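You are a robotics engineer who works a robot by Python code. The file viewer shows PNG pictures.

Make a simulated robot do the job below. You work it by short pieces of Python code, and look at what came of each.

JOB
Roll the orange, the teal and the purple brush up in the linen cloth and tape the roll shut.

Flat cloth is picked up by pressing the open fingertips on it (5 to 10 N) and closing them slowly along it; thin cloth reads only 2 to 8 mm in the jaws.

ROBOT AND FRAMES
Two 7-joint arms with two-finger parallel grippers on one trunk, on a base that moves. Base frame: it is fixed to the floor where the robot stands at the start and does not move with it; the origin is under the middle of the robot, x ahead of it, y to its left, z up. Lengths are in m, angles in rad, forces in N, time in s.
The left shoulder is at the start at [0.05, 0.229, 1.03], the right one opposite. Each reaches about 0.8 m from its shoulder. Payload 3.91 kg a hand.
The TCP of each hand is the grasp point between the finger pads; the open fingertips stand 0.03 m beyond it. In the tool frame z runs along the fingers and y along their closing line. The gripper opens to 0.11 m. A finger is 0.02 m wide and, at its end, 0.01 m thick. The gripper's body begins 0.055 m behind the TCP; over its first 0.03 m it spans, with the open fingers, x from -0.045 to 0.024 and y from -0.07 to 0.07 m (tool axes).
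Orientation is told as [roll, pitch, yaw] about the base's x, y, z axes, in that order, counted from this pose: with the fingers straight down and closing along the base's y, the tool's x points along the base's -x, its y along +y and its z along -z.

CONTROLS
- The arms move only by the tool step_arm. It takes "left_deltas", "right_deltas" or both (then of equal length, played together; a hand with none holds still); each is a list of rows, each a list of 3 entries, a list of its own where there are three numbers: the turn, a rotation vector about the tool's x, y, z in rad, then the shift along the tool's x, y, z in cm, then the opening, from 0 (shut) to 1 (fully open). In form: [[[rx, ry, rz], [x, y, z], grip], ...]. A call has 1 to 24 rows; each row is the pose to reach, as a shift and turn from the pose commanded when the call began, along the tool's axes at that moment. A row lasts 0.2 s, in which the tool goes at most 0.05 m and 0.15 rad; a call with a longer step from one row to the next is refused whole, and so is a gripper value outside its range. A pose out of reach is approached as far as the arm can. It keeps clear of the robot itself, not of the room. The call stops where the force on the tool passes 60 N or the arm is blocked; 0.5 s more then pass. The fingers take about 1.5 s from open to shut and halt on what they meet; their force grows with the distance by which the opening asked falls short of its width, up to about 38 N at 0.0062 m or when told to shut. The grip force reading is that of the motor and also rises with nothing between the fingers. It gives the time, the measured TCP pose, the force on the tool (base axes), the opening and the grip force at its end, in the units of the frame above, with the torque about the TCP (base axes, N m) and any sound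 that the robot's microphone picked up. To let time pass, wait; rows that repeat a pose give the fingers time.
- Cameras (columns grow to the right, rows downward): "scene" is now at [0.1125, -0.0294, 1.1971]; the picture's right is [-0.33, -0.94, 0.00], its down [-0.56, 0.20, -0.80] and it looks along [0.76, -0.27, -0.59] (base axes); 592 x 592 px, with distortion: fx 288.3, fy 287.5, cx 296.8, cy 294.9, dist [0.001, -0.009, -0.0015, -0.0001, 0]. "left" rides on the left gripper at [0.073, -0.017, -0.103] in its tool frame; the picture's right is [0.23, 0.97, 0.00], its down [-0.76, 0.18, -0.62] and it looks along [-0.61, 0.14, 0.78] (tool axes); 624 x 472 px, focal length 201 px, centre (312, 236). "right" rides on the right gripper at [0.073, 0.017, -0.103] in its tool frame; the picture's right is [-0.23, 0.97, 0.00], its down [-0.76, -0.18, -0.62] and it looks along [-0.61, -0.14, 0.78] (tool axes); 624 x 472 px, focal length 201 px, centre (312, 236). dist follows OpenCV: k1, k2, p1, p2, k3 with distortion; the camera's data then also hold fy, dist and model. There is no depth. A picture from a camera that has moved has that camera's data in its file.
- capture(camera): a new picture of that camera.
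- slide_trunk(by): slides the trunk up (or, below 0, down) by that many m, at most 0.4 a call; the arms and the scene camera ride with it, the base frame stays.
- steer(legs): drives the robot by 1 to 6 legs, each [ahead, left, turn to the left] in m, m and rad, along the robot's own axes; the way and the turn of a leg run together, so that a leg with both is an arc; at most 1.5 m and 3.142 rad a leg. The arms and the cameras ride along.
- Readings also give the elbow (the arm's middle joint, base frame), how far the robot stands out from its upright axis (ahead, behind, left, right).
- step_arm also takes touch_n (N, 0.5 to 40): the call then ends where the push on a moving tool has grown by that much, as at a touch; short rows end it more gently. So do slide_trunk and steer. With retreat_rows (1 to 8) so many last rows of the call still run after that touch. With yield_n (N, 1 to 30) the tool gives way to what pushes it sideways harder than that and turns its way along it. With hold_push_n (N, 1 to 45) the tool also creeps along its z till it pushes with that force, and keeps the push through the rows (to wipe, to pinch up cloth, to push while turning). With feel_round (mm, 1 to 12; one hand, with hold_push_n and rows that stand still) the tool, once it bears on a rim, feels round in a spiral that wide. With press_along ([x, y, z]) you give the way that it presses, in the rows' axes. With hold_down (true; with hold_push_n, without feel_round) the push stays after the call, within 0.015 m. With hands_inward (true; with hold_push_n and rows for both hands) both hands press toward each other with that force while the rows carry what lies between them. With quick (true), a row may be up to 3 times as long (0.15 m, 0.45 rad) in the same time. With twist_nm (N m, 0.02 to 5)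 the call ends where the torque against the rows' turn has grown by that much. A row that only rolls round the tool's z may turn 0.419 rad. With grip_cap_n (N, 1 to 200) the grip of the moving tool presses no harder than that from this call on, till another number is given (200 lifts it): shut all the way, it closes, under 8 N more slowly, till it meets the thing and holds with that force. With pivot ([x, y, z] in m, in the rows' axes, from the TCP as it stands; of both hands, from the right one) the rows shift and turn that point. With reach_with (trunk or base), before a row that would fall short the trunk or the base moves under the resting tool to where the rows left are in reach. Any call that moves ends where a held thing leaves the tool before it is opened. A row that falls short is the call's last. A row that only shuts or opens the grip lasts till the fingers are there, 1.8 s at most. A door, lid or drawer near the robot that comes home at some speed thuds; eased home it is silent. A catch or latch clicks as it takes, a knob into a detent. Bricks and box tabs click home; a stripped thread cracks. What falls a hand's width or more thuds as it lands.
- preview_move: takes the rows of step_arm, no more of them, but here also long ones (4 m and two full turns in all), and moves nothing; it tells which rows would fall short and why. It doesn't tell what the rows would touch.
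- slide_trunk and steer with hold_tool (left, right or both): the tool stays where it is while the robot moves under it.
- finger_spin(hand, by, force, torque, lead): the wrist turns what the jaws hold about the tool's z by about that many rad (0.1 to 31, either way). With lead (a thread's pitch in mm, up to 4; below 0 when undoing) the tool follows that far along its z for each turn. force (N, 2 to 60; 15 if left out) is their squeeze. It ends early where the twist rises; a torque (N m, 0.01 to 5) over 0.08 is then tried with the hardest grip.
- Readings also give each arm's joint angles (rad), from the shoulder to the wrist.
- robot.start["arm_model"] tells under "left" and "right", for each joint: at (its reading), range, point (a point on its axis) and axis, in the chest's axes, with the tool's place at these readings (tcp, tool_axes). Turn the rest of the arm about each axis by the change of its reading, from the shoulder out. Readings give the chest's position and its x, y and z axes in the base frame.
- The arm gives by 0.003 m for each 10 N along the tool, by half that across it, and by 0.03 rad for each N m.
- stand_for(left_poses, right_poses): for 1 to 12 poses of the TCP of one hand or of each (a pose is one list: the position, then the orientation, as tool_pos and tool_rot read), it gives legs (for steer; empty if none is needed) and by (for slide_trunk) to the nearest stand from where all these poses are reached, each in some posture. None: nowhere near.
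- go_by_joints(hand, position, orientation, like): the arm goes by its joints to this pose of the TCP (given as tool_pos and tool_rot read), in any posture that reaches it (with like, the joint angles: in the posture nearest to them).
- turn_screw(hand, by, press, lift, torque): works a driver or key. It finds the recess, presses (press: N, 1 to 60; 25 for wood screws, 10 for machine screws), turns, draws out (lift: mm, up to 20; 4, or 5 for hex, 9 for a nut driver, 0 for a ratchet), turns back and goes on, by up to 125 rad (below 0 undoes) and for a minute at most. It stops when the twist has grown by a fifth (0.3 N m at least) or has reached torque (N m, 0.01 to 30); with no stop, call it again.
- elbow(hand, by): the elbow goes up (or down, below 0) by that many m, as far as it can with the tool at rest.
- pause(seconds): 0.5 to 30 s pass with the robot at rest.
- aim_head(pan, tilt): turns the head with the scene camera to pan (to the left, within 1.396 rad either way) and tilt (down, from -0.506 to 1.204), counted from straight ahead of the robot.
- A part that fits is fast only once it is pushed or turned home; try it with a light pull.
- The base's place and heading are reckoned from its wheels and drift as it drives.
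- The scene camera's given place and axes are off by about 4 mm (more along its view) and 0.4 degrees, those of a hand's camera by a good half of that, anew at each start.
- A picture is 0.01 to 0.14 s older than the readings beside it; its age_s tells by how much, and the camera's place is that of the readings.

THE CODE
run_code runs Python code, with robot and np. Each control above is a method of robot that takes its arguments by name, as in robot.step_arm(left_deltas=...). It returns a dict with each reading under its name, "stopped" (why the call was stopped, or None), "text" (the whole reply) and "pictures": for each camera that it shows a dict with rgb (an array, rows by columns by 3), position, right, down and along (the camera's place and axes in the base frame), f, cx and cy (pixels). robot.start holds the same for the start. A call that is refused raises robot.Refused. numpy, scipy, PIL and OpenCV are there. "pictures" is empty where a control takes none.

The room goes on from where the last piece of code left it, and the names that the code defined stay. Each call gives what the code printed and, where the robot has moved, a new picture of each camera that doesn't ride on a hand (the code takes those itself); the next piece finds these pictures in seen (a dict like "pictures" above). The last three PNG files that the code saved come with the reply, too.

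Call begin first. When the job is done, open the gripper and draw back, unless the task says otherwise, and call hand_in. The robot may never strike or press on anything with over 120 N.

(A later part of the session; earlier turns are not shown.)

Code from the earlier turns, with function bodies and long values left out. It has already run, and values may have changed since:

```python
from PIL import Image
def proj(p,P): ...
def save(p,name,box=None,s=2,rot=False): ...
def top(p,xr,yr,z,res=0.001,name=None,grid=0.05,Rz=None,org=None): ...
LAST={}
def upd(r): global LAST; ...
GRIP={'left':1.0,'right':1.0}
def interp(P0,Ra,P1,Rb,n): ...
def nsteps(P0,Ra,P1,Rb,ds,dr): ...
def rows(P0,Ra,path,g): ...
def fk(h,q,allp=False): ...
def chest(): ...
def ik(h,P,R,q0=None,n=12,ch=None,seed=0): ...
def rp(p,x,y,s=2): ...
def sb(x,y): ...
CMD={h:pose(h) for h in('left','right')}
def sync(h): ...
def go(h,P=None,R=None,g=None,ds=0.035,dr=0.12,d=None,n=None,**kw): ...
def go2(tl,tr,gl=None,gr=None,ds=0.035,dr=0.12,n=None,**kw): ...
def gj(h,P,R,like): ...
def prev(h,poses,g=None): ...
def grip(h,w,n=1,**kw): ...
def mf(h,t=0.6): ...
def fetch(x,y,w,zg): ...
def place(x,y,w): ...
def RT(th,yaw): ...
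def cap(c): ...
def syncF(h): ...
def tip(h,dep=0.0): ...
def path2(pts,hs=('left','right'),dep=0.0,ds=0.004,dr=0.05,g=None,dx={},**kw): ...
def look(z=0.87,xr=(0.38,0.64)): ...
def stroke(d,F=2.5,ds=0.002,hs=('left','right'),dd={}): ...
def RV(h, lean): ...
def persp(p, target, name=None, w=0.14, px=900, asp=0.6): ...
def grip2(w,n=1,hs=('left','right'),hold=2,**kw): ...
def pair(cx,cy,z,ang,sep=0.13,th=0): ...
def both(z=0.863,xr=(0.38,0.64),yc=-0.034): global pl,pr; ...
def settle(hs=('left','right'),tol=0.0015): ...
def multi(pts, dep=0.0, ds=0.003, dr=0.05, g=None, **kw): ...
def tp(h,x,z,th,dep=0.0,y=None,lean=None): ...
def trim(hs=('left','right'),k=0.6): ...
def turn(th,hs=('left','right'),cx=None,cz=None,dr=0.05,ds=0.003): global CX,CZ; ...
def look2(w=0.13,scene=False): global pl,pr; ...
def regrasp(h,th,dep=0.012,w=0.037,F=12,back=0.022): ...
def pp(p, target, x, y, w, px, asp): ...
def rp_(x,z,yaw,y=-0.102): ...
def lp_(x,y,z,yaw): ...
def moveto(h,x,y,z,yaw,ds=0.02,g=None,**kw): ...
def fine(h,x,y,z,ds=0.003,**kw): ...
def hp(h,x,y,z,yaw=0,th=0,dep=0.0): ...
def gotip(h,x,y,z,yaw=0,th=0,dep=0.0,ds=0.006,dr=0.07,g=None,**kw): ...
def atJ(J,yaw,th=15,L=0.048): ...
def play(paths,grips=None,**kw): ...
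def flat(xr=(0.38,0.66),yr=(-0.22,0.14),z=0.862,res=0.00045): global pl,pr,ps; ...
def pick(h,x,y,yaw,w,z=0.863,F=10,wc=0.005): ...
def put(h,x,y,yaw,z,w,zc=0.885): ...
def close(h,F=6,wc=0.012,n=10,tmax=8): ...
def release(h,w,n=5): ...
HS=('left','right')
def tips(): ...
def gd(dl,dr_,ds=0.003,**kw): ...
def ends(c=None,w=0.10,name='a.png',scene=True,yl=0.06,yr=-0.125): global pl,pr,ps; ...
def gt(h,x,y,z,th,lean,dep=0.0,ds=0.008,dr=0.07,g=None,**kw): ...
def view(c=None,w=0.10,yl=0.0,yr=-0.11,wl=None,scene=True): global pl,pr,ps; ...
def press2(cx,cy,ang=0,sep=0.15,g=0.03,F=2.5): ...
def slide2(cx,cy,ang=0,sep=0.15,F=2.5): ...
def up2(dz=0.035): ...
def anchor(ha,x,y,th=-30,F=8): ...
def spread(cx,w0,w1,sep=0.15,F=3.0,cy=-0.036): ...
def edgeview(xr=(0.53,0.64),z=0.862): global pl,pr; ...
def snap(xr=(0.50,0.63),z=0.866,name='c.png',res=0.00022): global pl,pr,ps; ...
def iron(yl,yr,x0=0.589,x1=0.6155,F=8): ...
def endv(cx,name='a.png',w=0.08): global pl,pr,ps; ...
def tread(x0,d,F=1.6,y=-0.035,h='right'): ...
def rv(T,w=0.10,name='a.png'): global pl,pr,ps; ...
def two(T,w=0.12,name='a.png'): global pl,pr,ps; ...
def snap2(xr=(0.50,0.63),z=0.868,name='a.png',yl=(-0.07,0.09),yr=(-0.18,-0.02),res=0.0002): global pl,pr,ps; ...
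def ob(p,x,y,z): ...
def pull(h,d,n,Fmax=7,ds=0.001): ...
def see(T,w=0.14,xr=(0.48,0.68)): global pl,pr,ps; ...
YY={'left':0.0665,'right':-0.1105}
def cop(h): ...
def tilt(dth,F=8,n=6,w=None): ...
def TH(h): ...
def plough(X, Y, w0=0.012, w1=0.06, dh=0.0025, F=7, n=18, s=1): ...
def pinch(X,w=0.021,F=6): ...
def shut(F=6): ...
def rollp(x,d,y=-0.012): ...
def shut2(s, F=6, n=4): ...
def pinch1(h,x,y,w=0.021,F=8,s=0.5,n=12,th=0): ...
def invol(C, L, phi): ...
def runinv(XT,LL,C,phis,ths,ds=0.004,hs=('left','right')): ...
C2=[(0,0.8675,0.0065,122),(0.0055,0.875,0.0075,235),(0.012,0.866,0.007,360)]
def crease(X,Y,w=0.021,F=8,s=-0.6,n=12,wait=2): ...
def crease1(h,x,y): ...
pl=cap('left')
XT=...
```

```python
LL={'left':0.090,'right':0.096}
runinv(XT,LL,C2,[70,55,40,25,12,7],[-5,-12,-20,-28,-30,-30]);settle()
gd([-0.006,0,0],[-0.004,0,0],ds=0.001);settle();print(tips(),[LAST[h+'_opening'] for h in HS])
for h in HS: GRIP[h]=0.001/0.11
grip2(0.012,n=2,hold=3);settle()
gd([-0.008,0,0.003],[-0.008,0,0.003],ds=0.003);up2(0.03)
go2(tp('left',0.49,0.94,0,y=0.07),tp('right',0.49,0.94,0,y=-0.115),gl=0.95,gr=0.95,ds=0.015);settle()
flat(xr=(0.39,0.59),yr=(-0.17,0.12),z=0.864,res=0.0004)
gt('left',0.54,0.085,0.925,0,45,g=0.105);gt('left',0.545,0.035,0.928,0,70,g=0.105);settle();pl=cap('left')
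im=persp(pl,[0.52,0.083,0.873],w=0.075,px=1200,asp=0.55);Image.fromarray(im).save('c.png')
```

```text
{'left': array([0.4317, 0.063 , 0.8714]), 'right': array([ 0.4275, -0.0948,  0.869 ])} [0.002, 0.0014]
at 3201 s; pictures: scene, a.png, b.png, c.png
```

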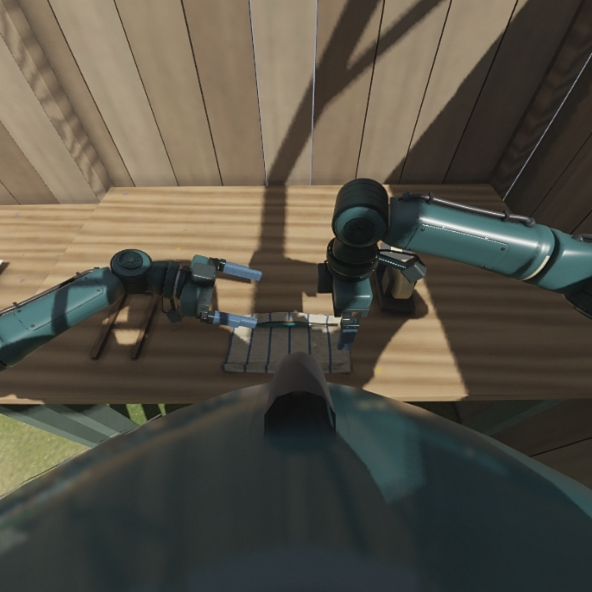

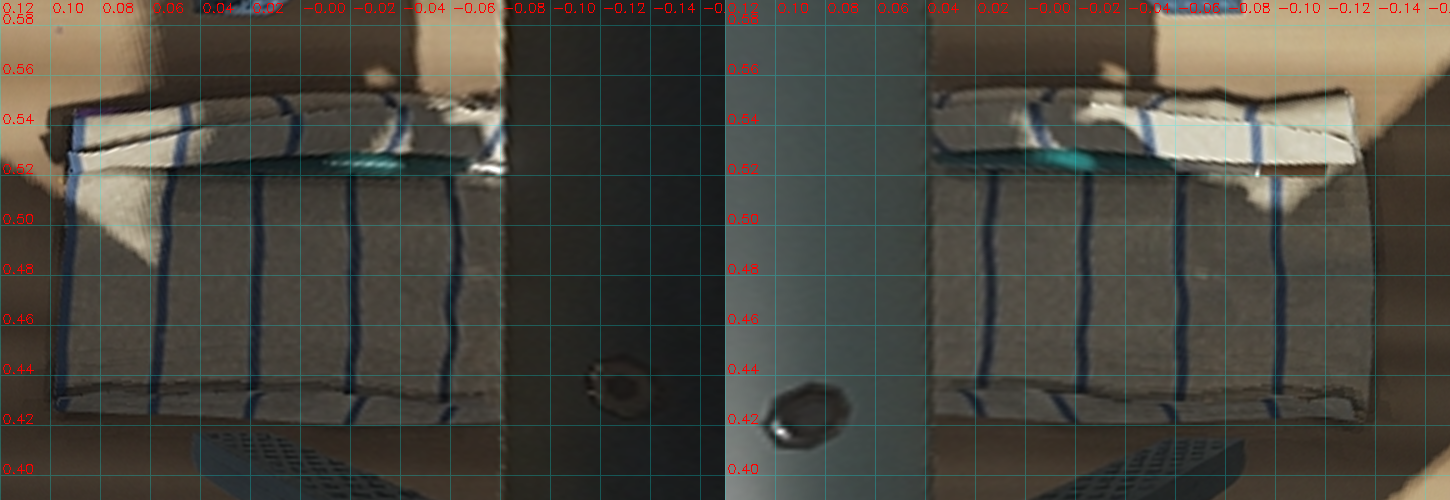

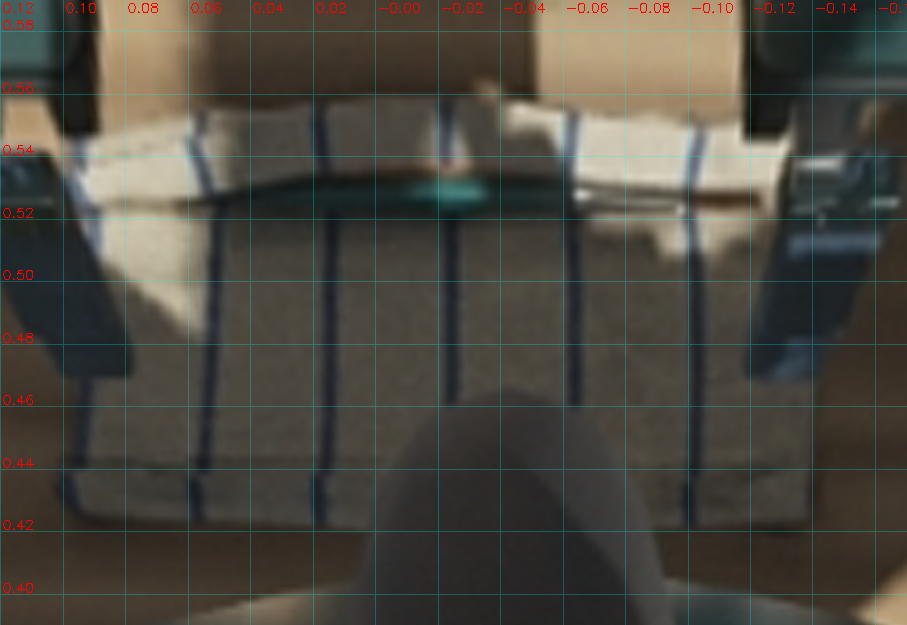

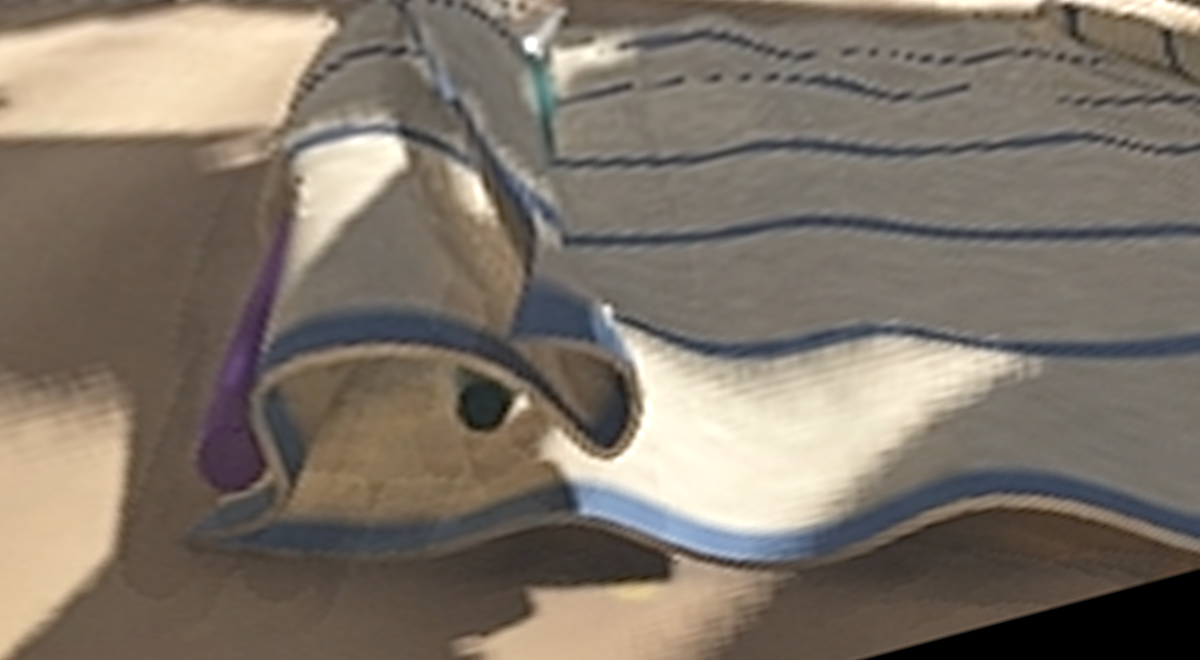

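```python
gt('left',0.53,0.085,0.93,0,40,g=0.05,ds=0.012)
gt('right',0.50,-0.13,0.94,0,0,g=0.09,ds=0.012)
gt('left',0.517,0.093,0.895,-20,0,g=0.016,ds=0.008,grip_cap_n=200);settle();trim(['left'],0.7)
fine('left',0.5195,0.093,0.880);settle(['left']);print(tip('left'))
pl=cap('left');a=persp(pl,[0.523,0.093,0.872],w=0.06,px=700,asp=1.0)
fine('left',0.5225,0.093,0.8685,ds=0.0015);settle(['left']);print(tip('left'),mf('left'))
pl=cap('left');b=persp(pl,[0.523,0.093,0.872],w=0.06,px=700,asp=1.0)
Image.fromarray(np.hstack([a,b])).save('a.png')
```

```text
[0.521  0.0923 0.8796]
[0.5217 0.0936 0.8694] [-0.42 -0.23  0.18]
at 3212 s; pictures: scene, a.png
```

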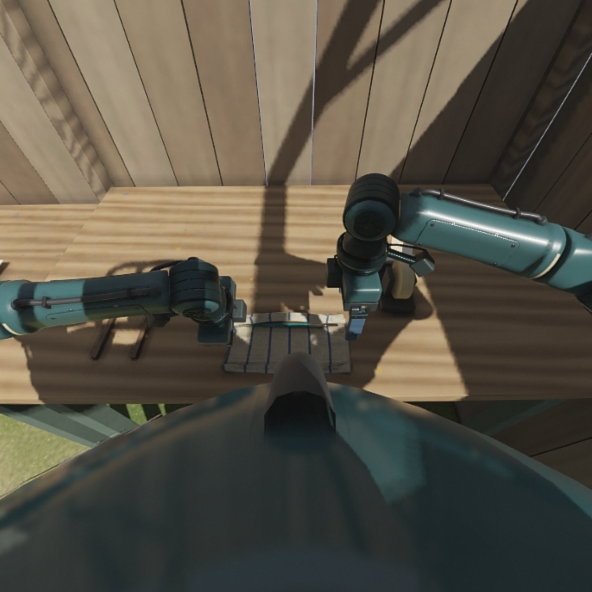

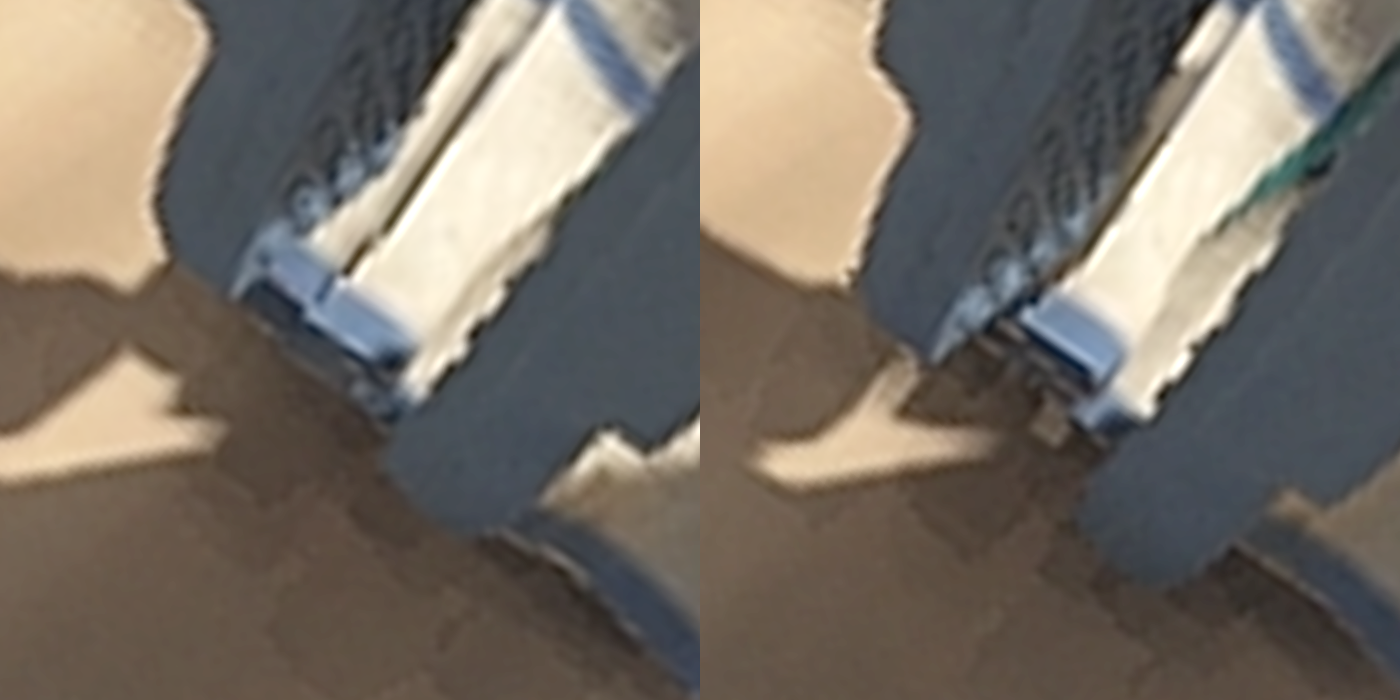

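```python
go('left',d=[0.001,0.001,-0.001],ds=0.001)
play({'left':[CMD['left']]*2},{'left':0.0},grip_cap_n=15);upd(robot.pause(seconds=1.0));print(LAST['left_opening'],LAST['left_gripper_force'])
gt('left',0.526,0.094,0.882,-15,0,ds=0.002);gt('left',0.534,0.093,0.894,-5,0,ds=0.002);settle()
print(tip('left'),LAST['left_opening'],LAST['left_gripper_force'],mf('left'))
pl=cap('left');pr=cap('right');ps=cap('scene')
Image.fromarray(np.hstack([persp(pl,[0.535,0.08,0.878],w=0.08,px=700,asp=1.0),persp(pr,[0.535,0.03,0.878],w=0.14,px=700,asp=1.0)])).save('a.png')
u,v=proj(ps,[0.53,-0.02,0.87]).astype(int);save(ps,'b.png',(u-80,v-35,u+80,v+35),8.5)
```

```text
0.0018 16.1
[0.5346 0.0919 0.8938] 0.0018 15.9 [0.02 0.11 0.06]
at 3221 s; pictures: scene, a.png, b.png
```

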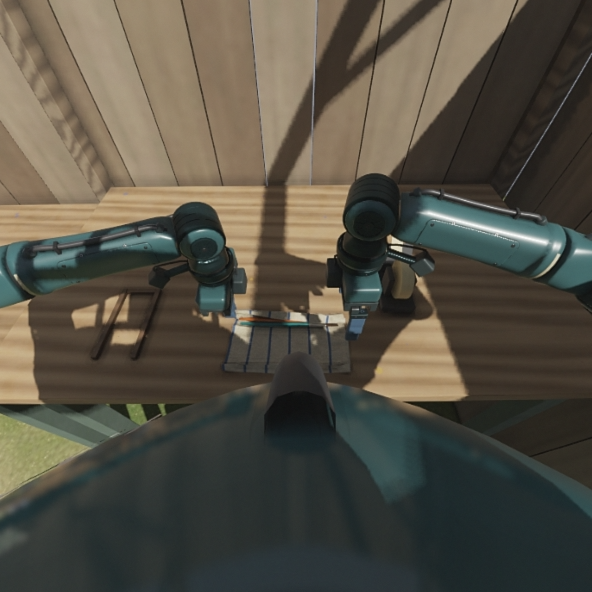

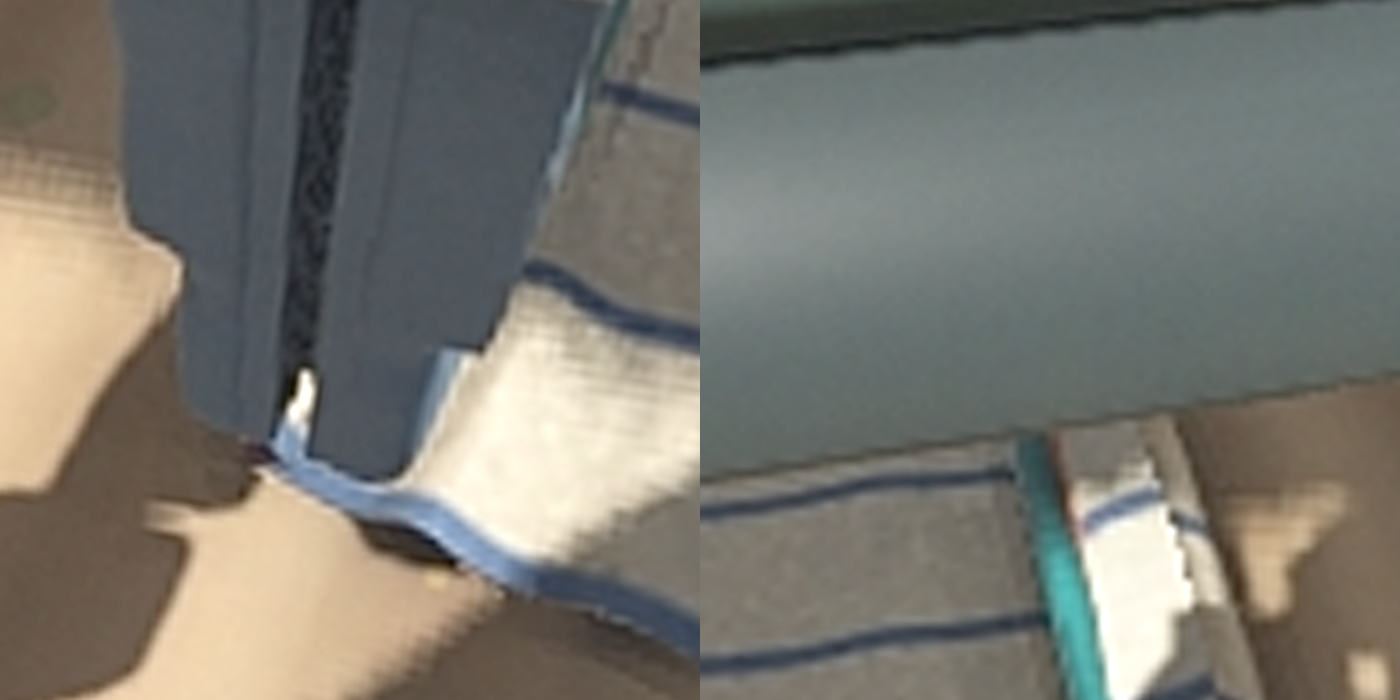

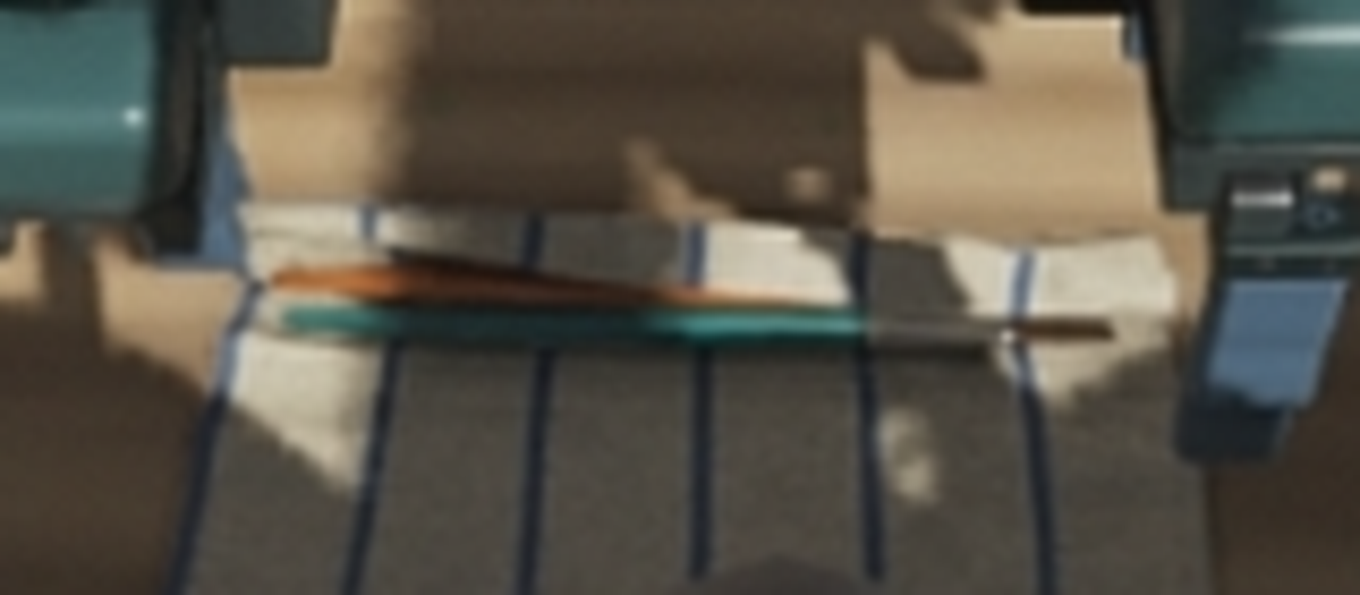

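```python
gt('left',0.548,0.093,0.899,0,0,ds=0.002);gt('left',0.563,0.093,0.896,10,0,ds=0.002);settle()
pl=cap('left');a=persp(pl,[0.545,0.08,0.875],w=0.07,px=700,asp=1.0)
gt('left',0.578,0.093,0.884,20,0,ds=0.002);settle()
print(tip('left'),LAST['left_opening'],LAST['left_gripper_force'],mf('left'))
pl=cap('left');ps=cap('scene')
Image.fromarray(np.hstack([a,persp(pl,[0.548,0.075,0.872],w=0.07,px=700,asp=1.0)])).save('a.png')
u,v=proj(ps,[0.54,-0.02,0.87]).astype(int);save(ps,'b.png',(u-80,v-35,u+80,v+35),8.5)
```

```text
[0.5789 0.0911 0.8832] 0.0018 15.3 [-0.06  0.04 -0.22]
at 3229 s; pictures: scene, a.png, b.png
```

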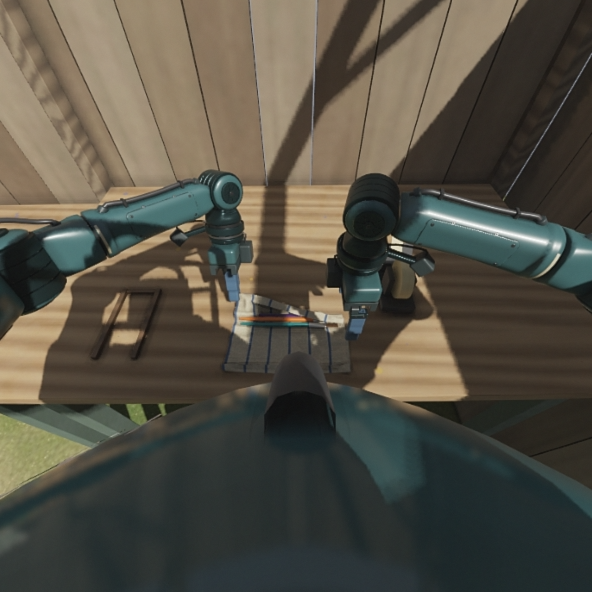

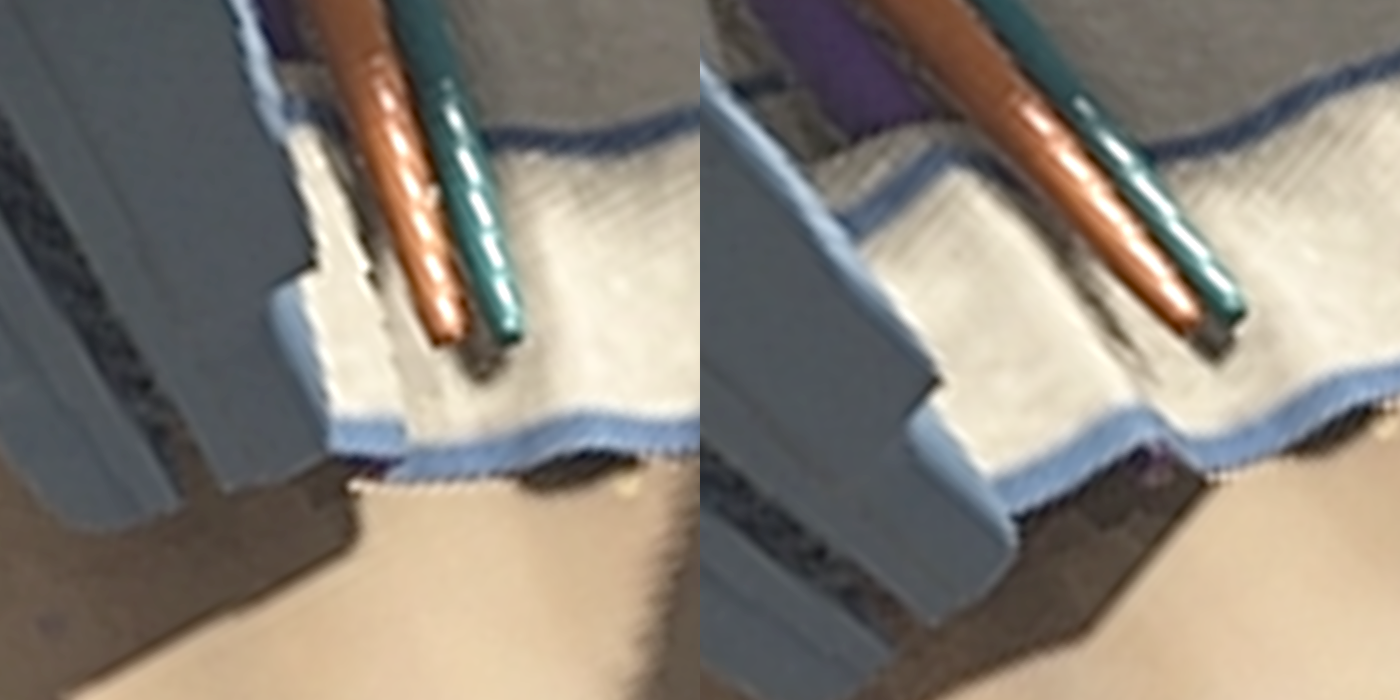

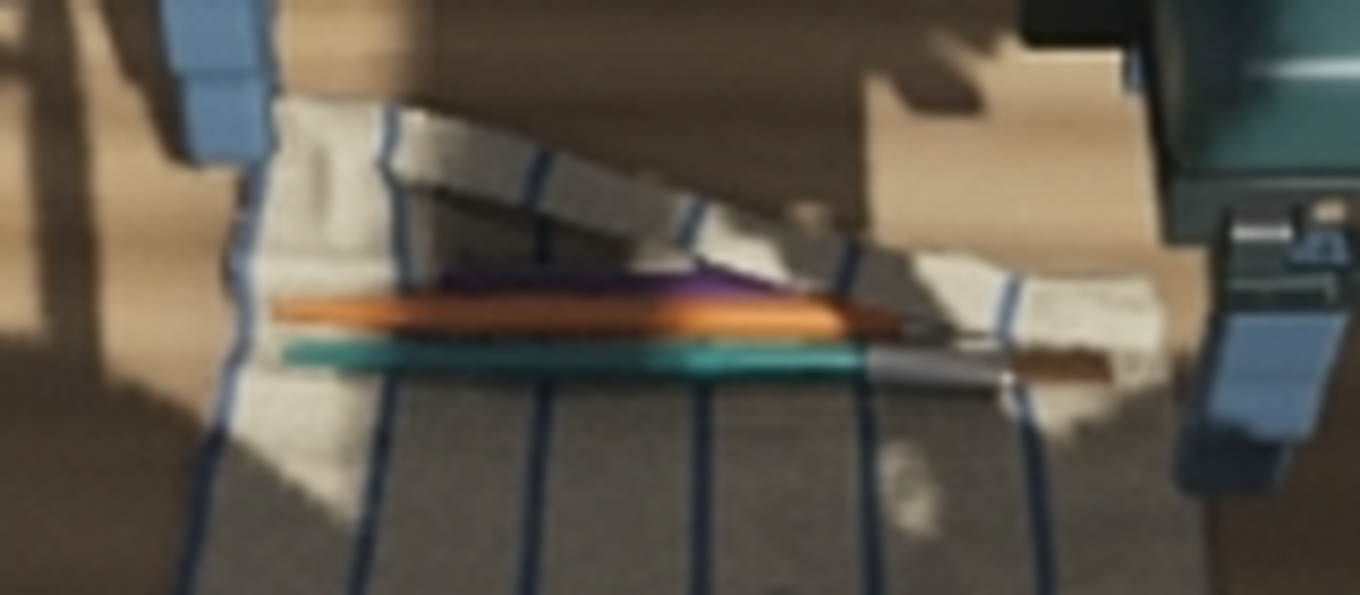

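```python
gt('left',0.592,0.092,0.872,25,0,ds=0.002);settle();print(tip('left'),mf('left'))
GRIP['left']=0.001/0.11;grip('left',0.012,n=1);settle(['left'])
gt('left',0.604,0.092,0.872,20,0,ds=0.003);go('left',d=[0,0,0.03],ds=0.006)
gt('left',0.555,0.075,0.93,0,0,g=0.10,ds=0.012);gt('right',0.55,-0.12,0.93,0,0,g=0.10,ds=0.012);settle()
snap(xr=(0.50,0.62),z=0.868)
```

```text
[0.5929 0.0903 0.8707] [0.2  0.   0.14]
at 3240 s; pictures: scene, c.png
```

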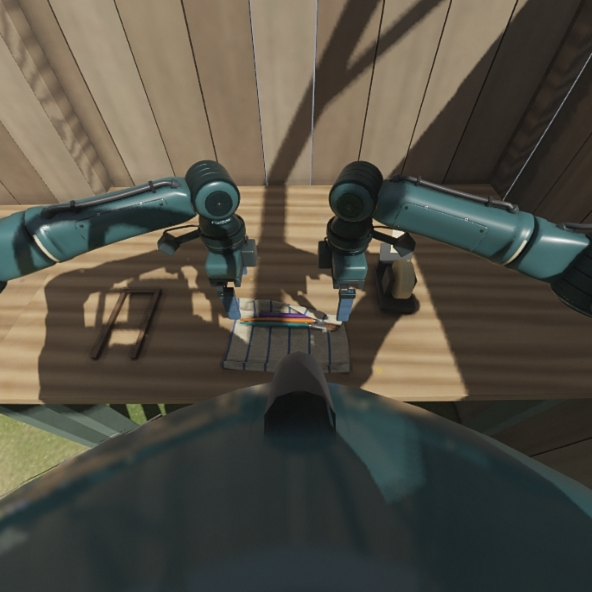

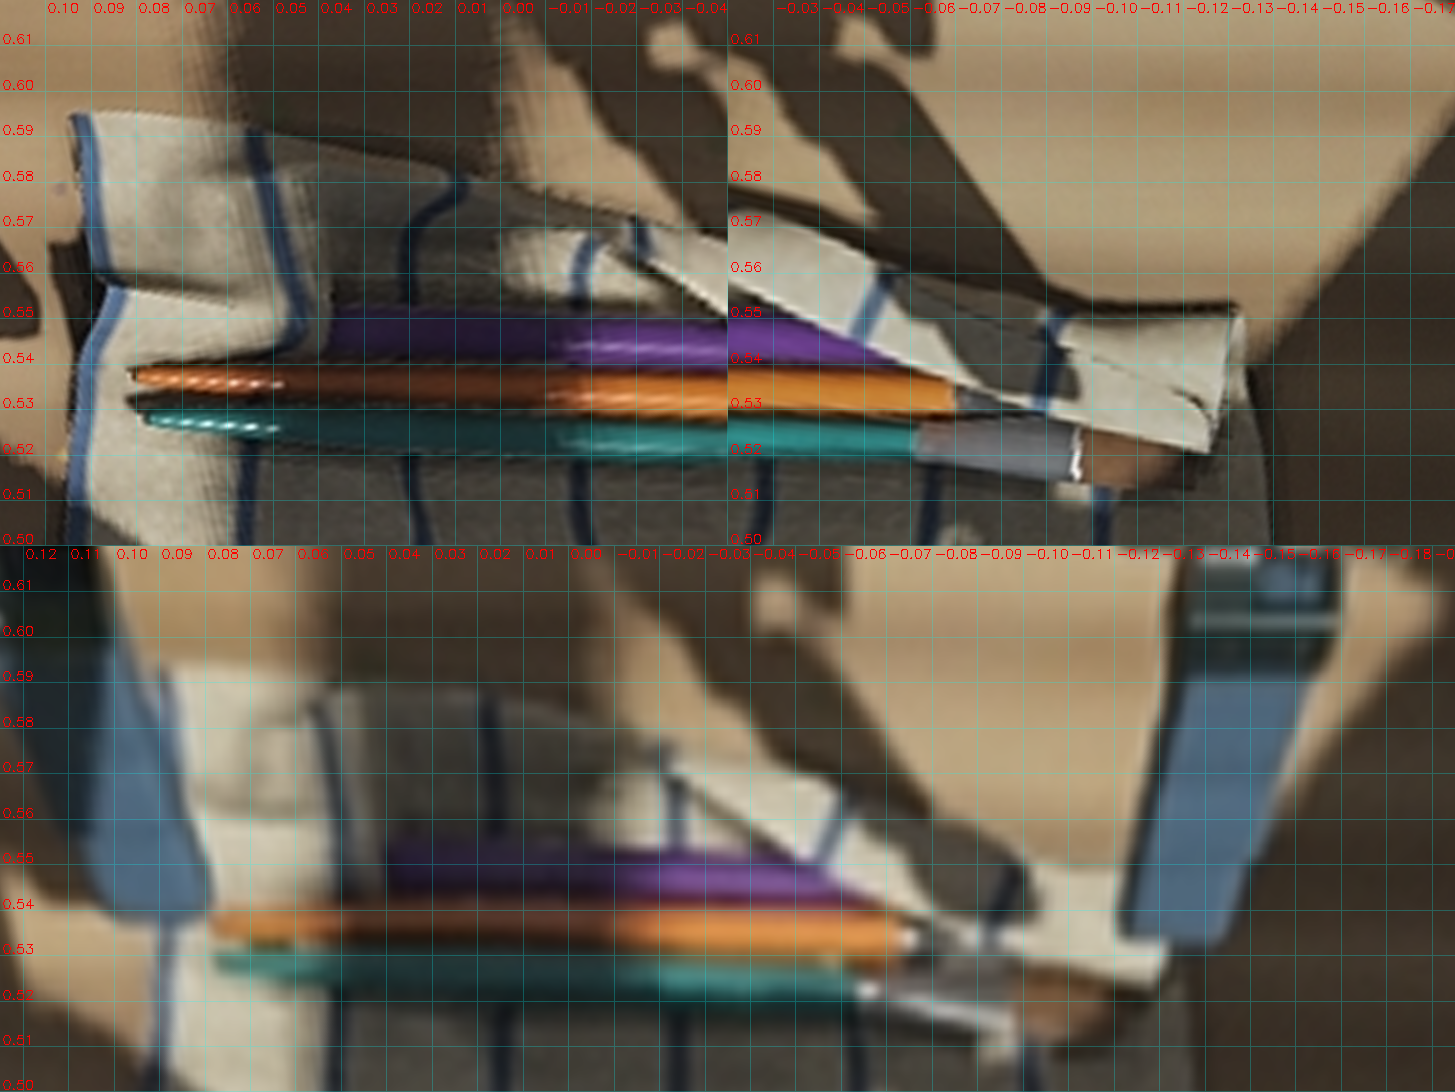

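```python
def pin(h,x,y,F=8):
    gt(h,x,y,0.89,0,0,g=0.0,ds=0.012,grip_cap_n=20);settle([h]);fine(h,x,y,0.866,ds=0.005)
    play({h:[CMD[h]]*10},hold_push_n=F);syncF(h)
pin('left',0.485,0.082)
def sweep(y,x0,x1,z0=0.877):
    gt('right',x0,y,0.90,0,0,g=0.0,ds=0.012);gt('right',x0,y,z0,0,0,ds=0.005)
    gt('right',0.566,y,z0-0.001,0,0,ds=0.003);gt('right',0.574,y,0.866,0,0,ds=0.003);gt('right',x1,y,0.8645,0,0,ds=0.003)
    gt('right',x1,y,0.895,0,0,ds=0.008)
sweep(-0.025,0.535,0.60);sweep(-0.06,0.525,0.60)
gt('right',0.555,-0.12,0.93,0,0,g=0.10,ds=0.012);settle()
snap(xr=(0.50,0.62),z=0.866)
```

```text
at 3273 s; pictures: scene, c.png
```

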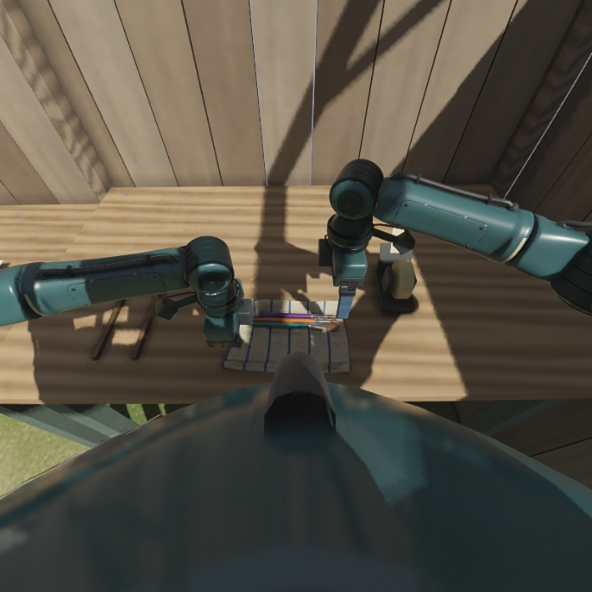

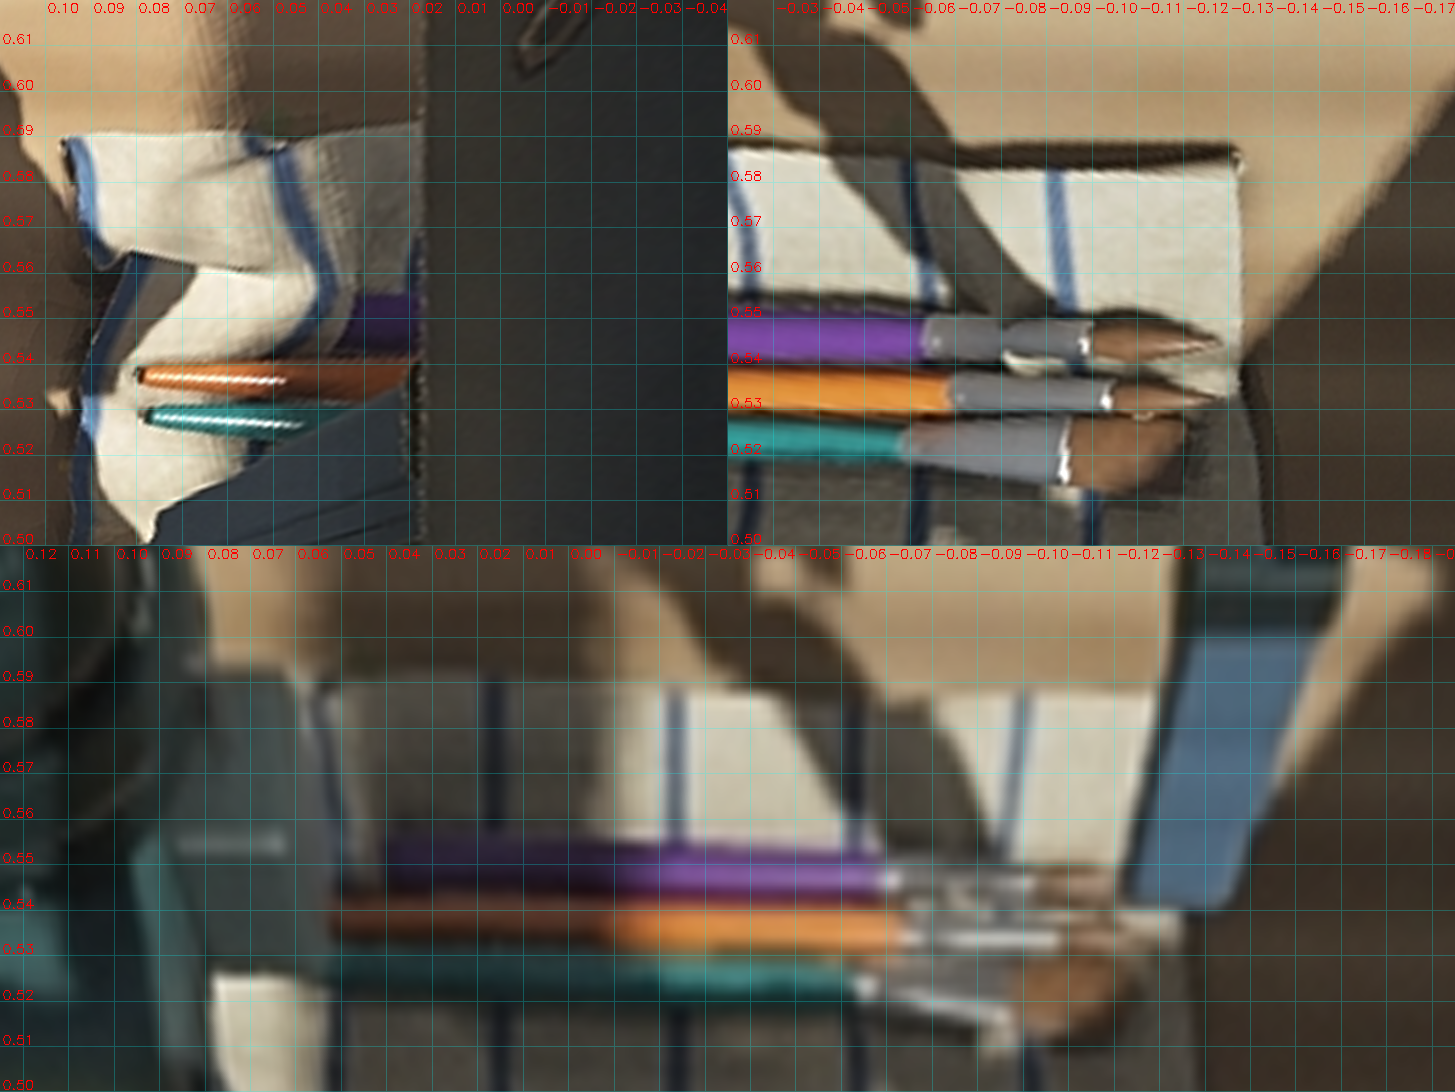

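```python
def rollb(h,x,d,y,z=0.876,F=1.5):
    moveto(h,x,y,0.885,0,g=0.0,ds=0.012,grip_cap_n=20);settle([h]);trim([h],0.7)
    fine(h,x,y,z)
    play({h:[CMD[h]]*10},hold_push_n=F);syncF(h);a=tip(h)
    stroke(d,F=F,ds=0.0012,hs=(h,));print(a,tip(h))
    go(h,d=[0,0,0.012],ds=0.003);sync(h)
rollb('right',0.544,0.014,-0.035)
rollb('right',0.551,0.014,-0.035)
gt('right',0.555,-0.11,0.93,0,0,g=0.10,ds=0.012);settle()
snap(xr=(0.50,0.62),z=0.866)
```

```text
[ 0.5429 -0.0354  0.871 ] [ 0.5576 -0.0348  0.8719]
[ 0.5508 -0.0346  0.8722] [ 0.5651 -0.0344  0.8728]
at 3296 s; pictures: scene, c.png
```

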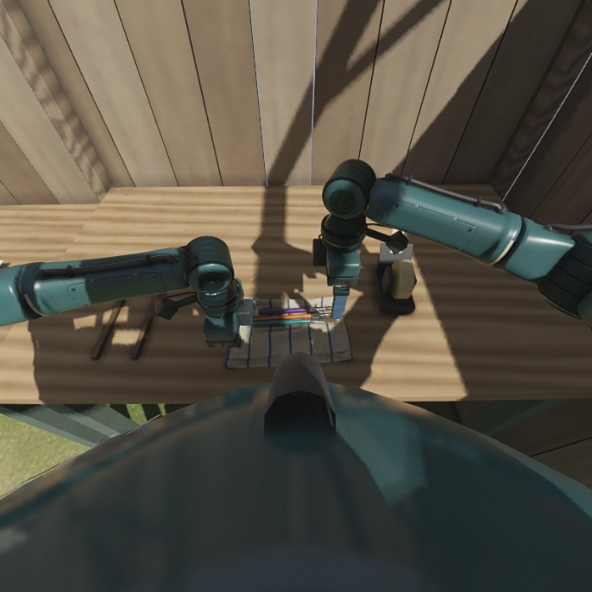

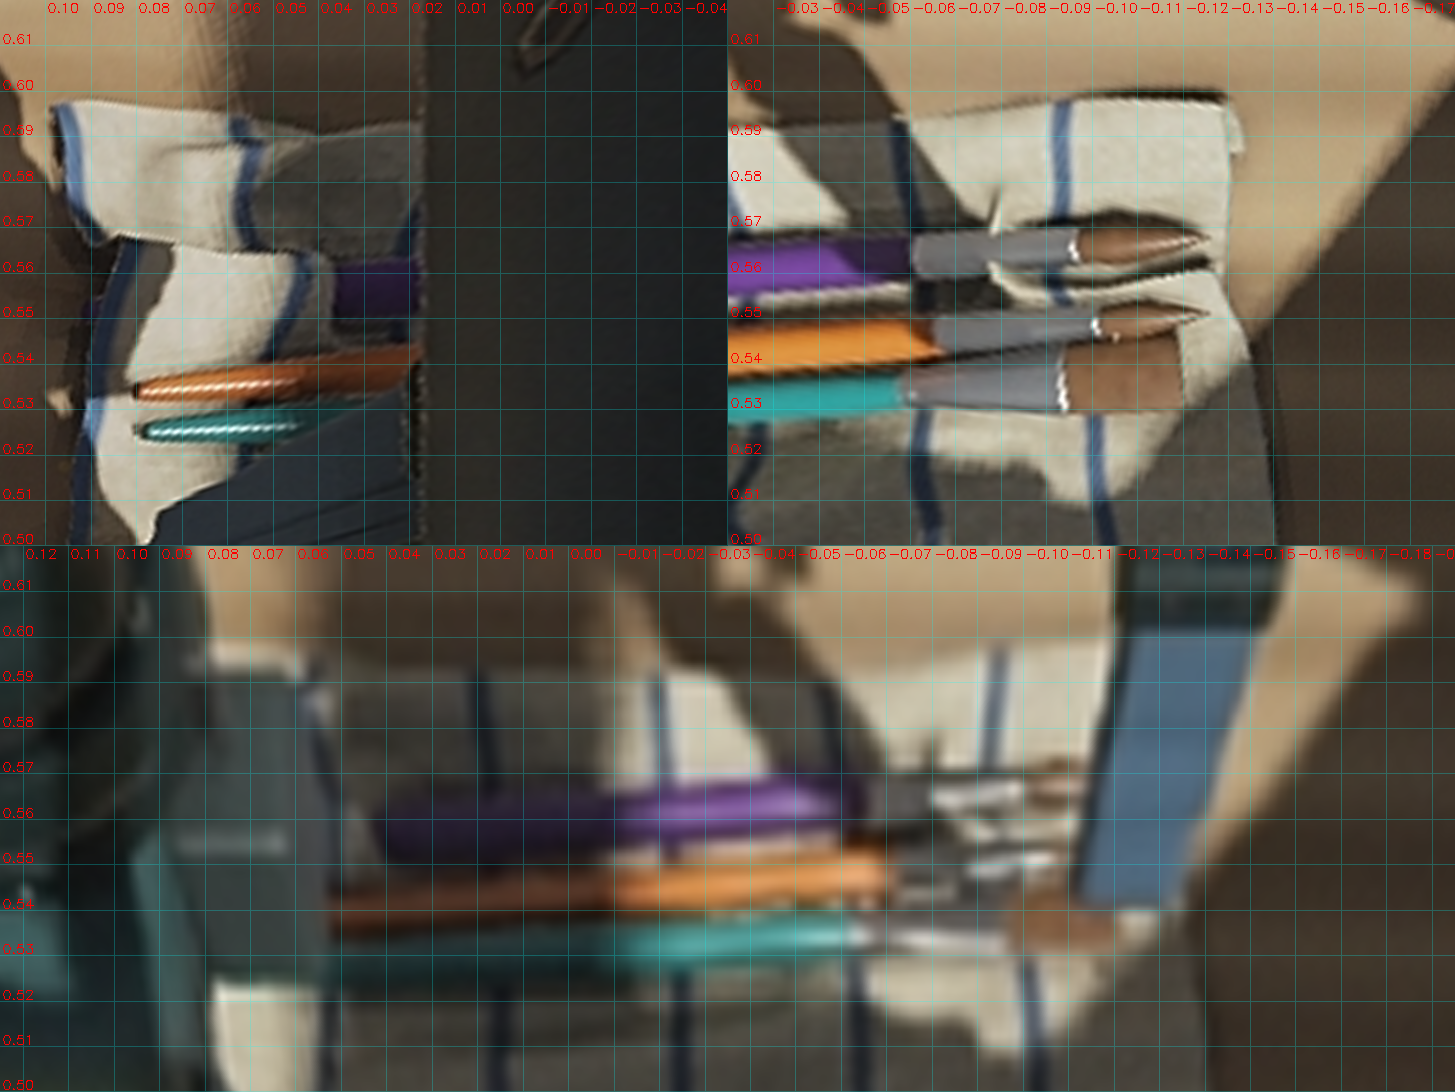

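```python
rollb('right',0.538,-0.015,-0.025,z=0.875,F=1.3)
rollb('right',0.532,-0.015,-0.025,z=0.875,F=1.3)
gt('right',0.545,-0.11,0.93,0,0,g=0.10,ds=0.012);settle()
snap(xr=(0.49,0.61),z=0.866)
```

```text
[ 0.5398 -0.0255  0.8712] [ 0.5253 -0.0248  0.8701]
[ 0.5308 -0.0259  0.8706] [ 0.5161 -0.0245  0.8705]
at 3321 s; pictures: scene, c.png
```

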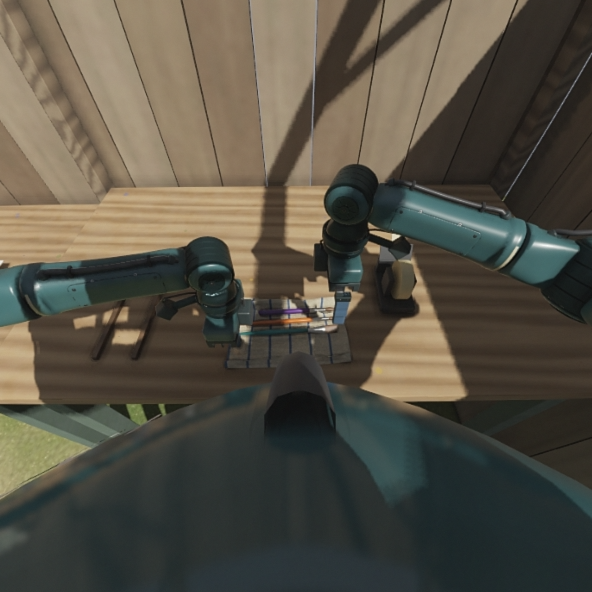

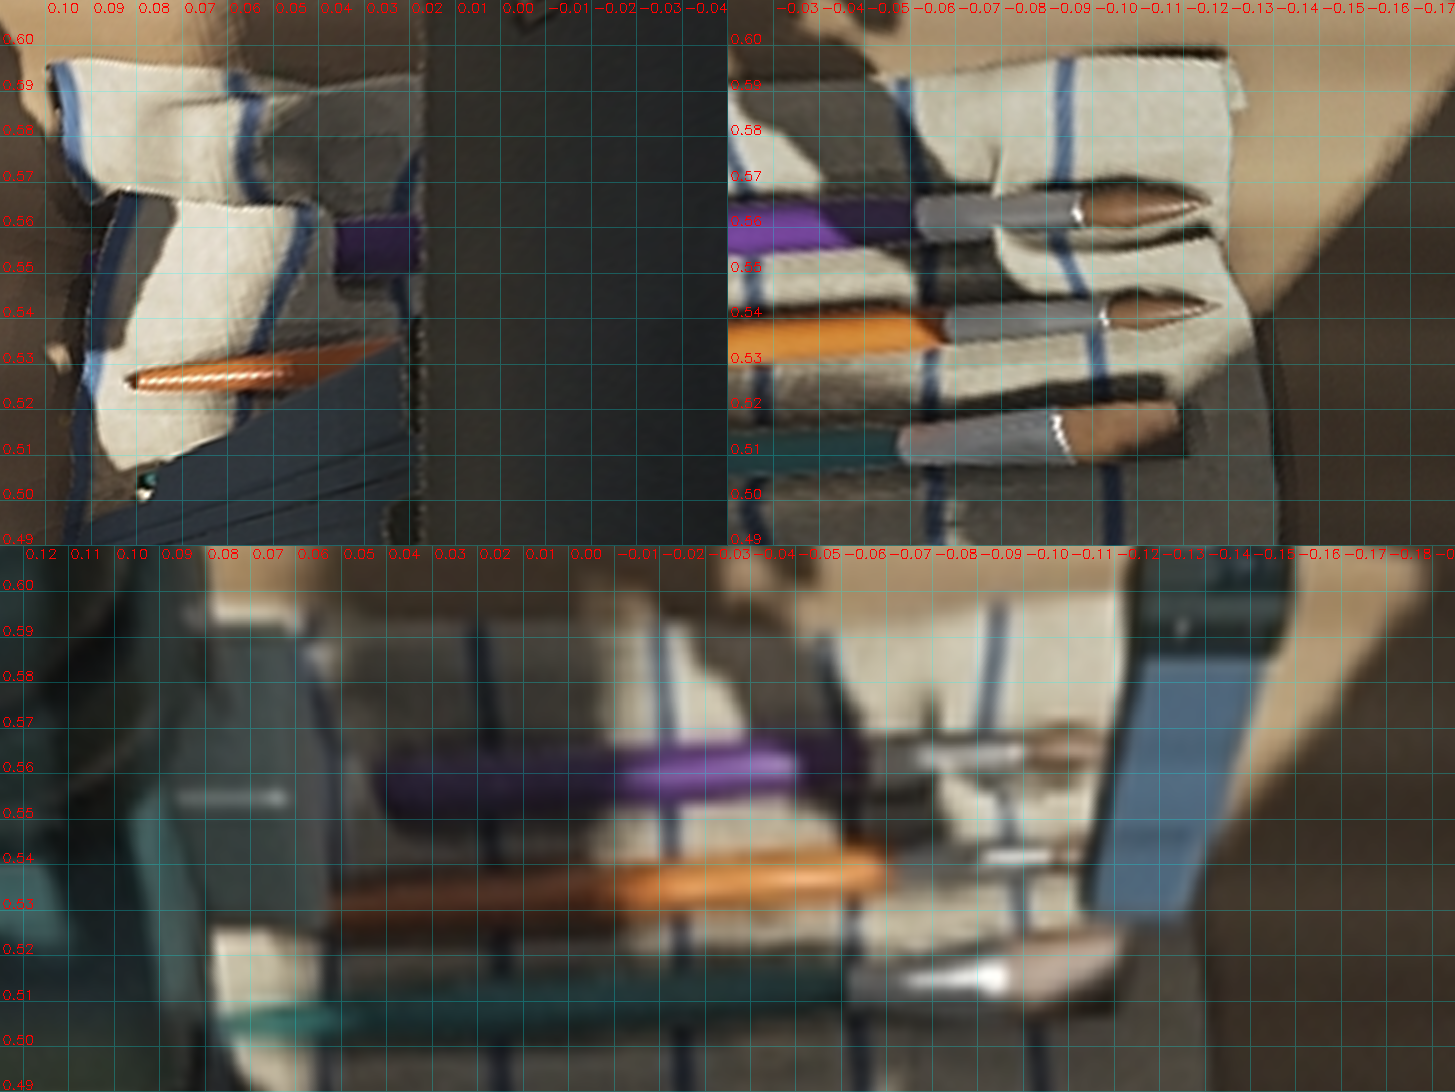

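```python
go('left',d=[0,0,0.04],ds=0.008);sync('left');gt('left',0.52,0.12,0.93,0,0,g=0.06,ds=0.015)
pick('right',0.5095,-0.024,3.2,0.02,z=0.8642,F=10,wc=0.007)
go('right',d=[0,0,0.03],ds=0.005)
put('right',0.705,-0.03,0,0.8630,0.018,zc=0.893)
pick('right',0.5340,-0.024,4.6,0.018,z=0.8642,F=10,wc=0.006)
go('right',d=[0,0,0.03],ds=0.005)
put('right',0.678,-0.03,0,0.8630,0.016,zc=0.893)
gt('right',0.57,-0.11,0.93,0,0,g=0.10,ds=0.015);gt('left',0.56,0.08,0.93,0,0,g=0.10,ds=0.015);settle()
snap(xr=(0.51,0.62),z=0.866)
```

```text
at [ 0.5088 -0.0247  0.8668]
open 0.0095 9.0
OFF right [-0.0051 -0.0022 -0.0007] 0.007
OFF right [-0.0044 -0.002   0.0153] 0.006
Traceback (most recent call last):
  File "code311", line 4, in <module>
    put('right',0.705,-0.03,0,0.8630,0.018,zc=0.893)
    ~~~^^^^^^^^^^^^^^^^^^^^^^^^^^^^^^^^^^^^^^^^^^^^^
  File "code104", line 6, in put
    go(h,d=[e[0]*0.5,e[1]*0.5,z+0.005-tip(h)[2]],ds=0.004,touch_n=2)
    ~~^^^^^^^^^^^^^^^^^^^^^^^^^^^^^^^^^^^^^^^^^^^^^^^^^^^^^^^^^^^^^^
  File "code12", line 28, in go
    return play({h:interp(P0,Ra,P,R,n or nsteps(P0,Ra,P,R,ds,dr))},{h:g},**kw)
  File "code98", line 19, in play
    if bad: raise RuntimeError('fell short: '+r['text'][:600])
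            ^^^^^^^^^^^^^^^^^^^^^^^^^^^^^^^^^^^^^^^^^^^^^^^^^^
RuntimeError: fell short: time: 3336.6
left_tool_pos: [0.7105, -0.1123, 0.9607]
left_tool_rot: [-0.002, 0.001, -1.768]
left_force: [-0.2, -0.3, -0.1]
left_moment: [-0.01, 0.0, 0.01]
left_opening: 0.0603
left_gripper_force: 0.1
left_joint angles: [1.244, 0.747, -1.414, 1.913, 1.325, -1.587, -0.426]
left_elbow: [0.6223, 0.1746, 1.1526]
right_tool_pos: [0.856, -0.2977, 0.9135]
right_tool_rot: [0.0, 0.006, 1.372]
right_force: [-0.3, 0.5, 0.4]
right_moment: [-0.02, 0.0, -0.01]
right_opening: 0.0095
right_gripper_force: 8.7
right_joint angles: [1.326, -0.321, -1.25, 0.161, 1.138, -1.408, -1.091]
right_elbow: [0.5715, -0.3609
at 3337 s; pictures: scene
```

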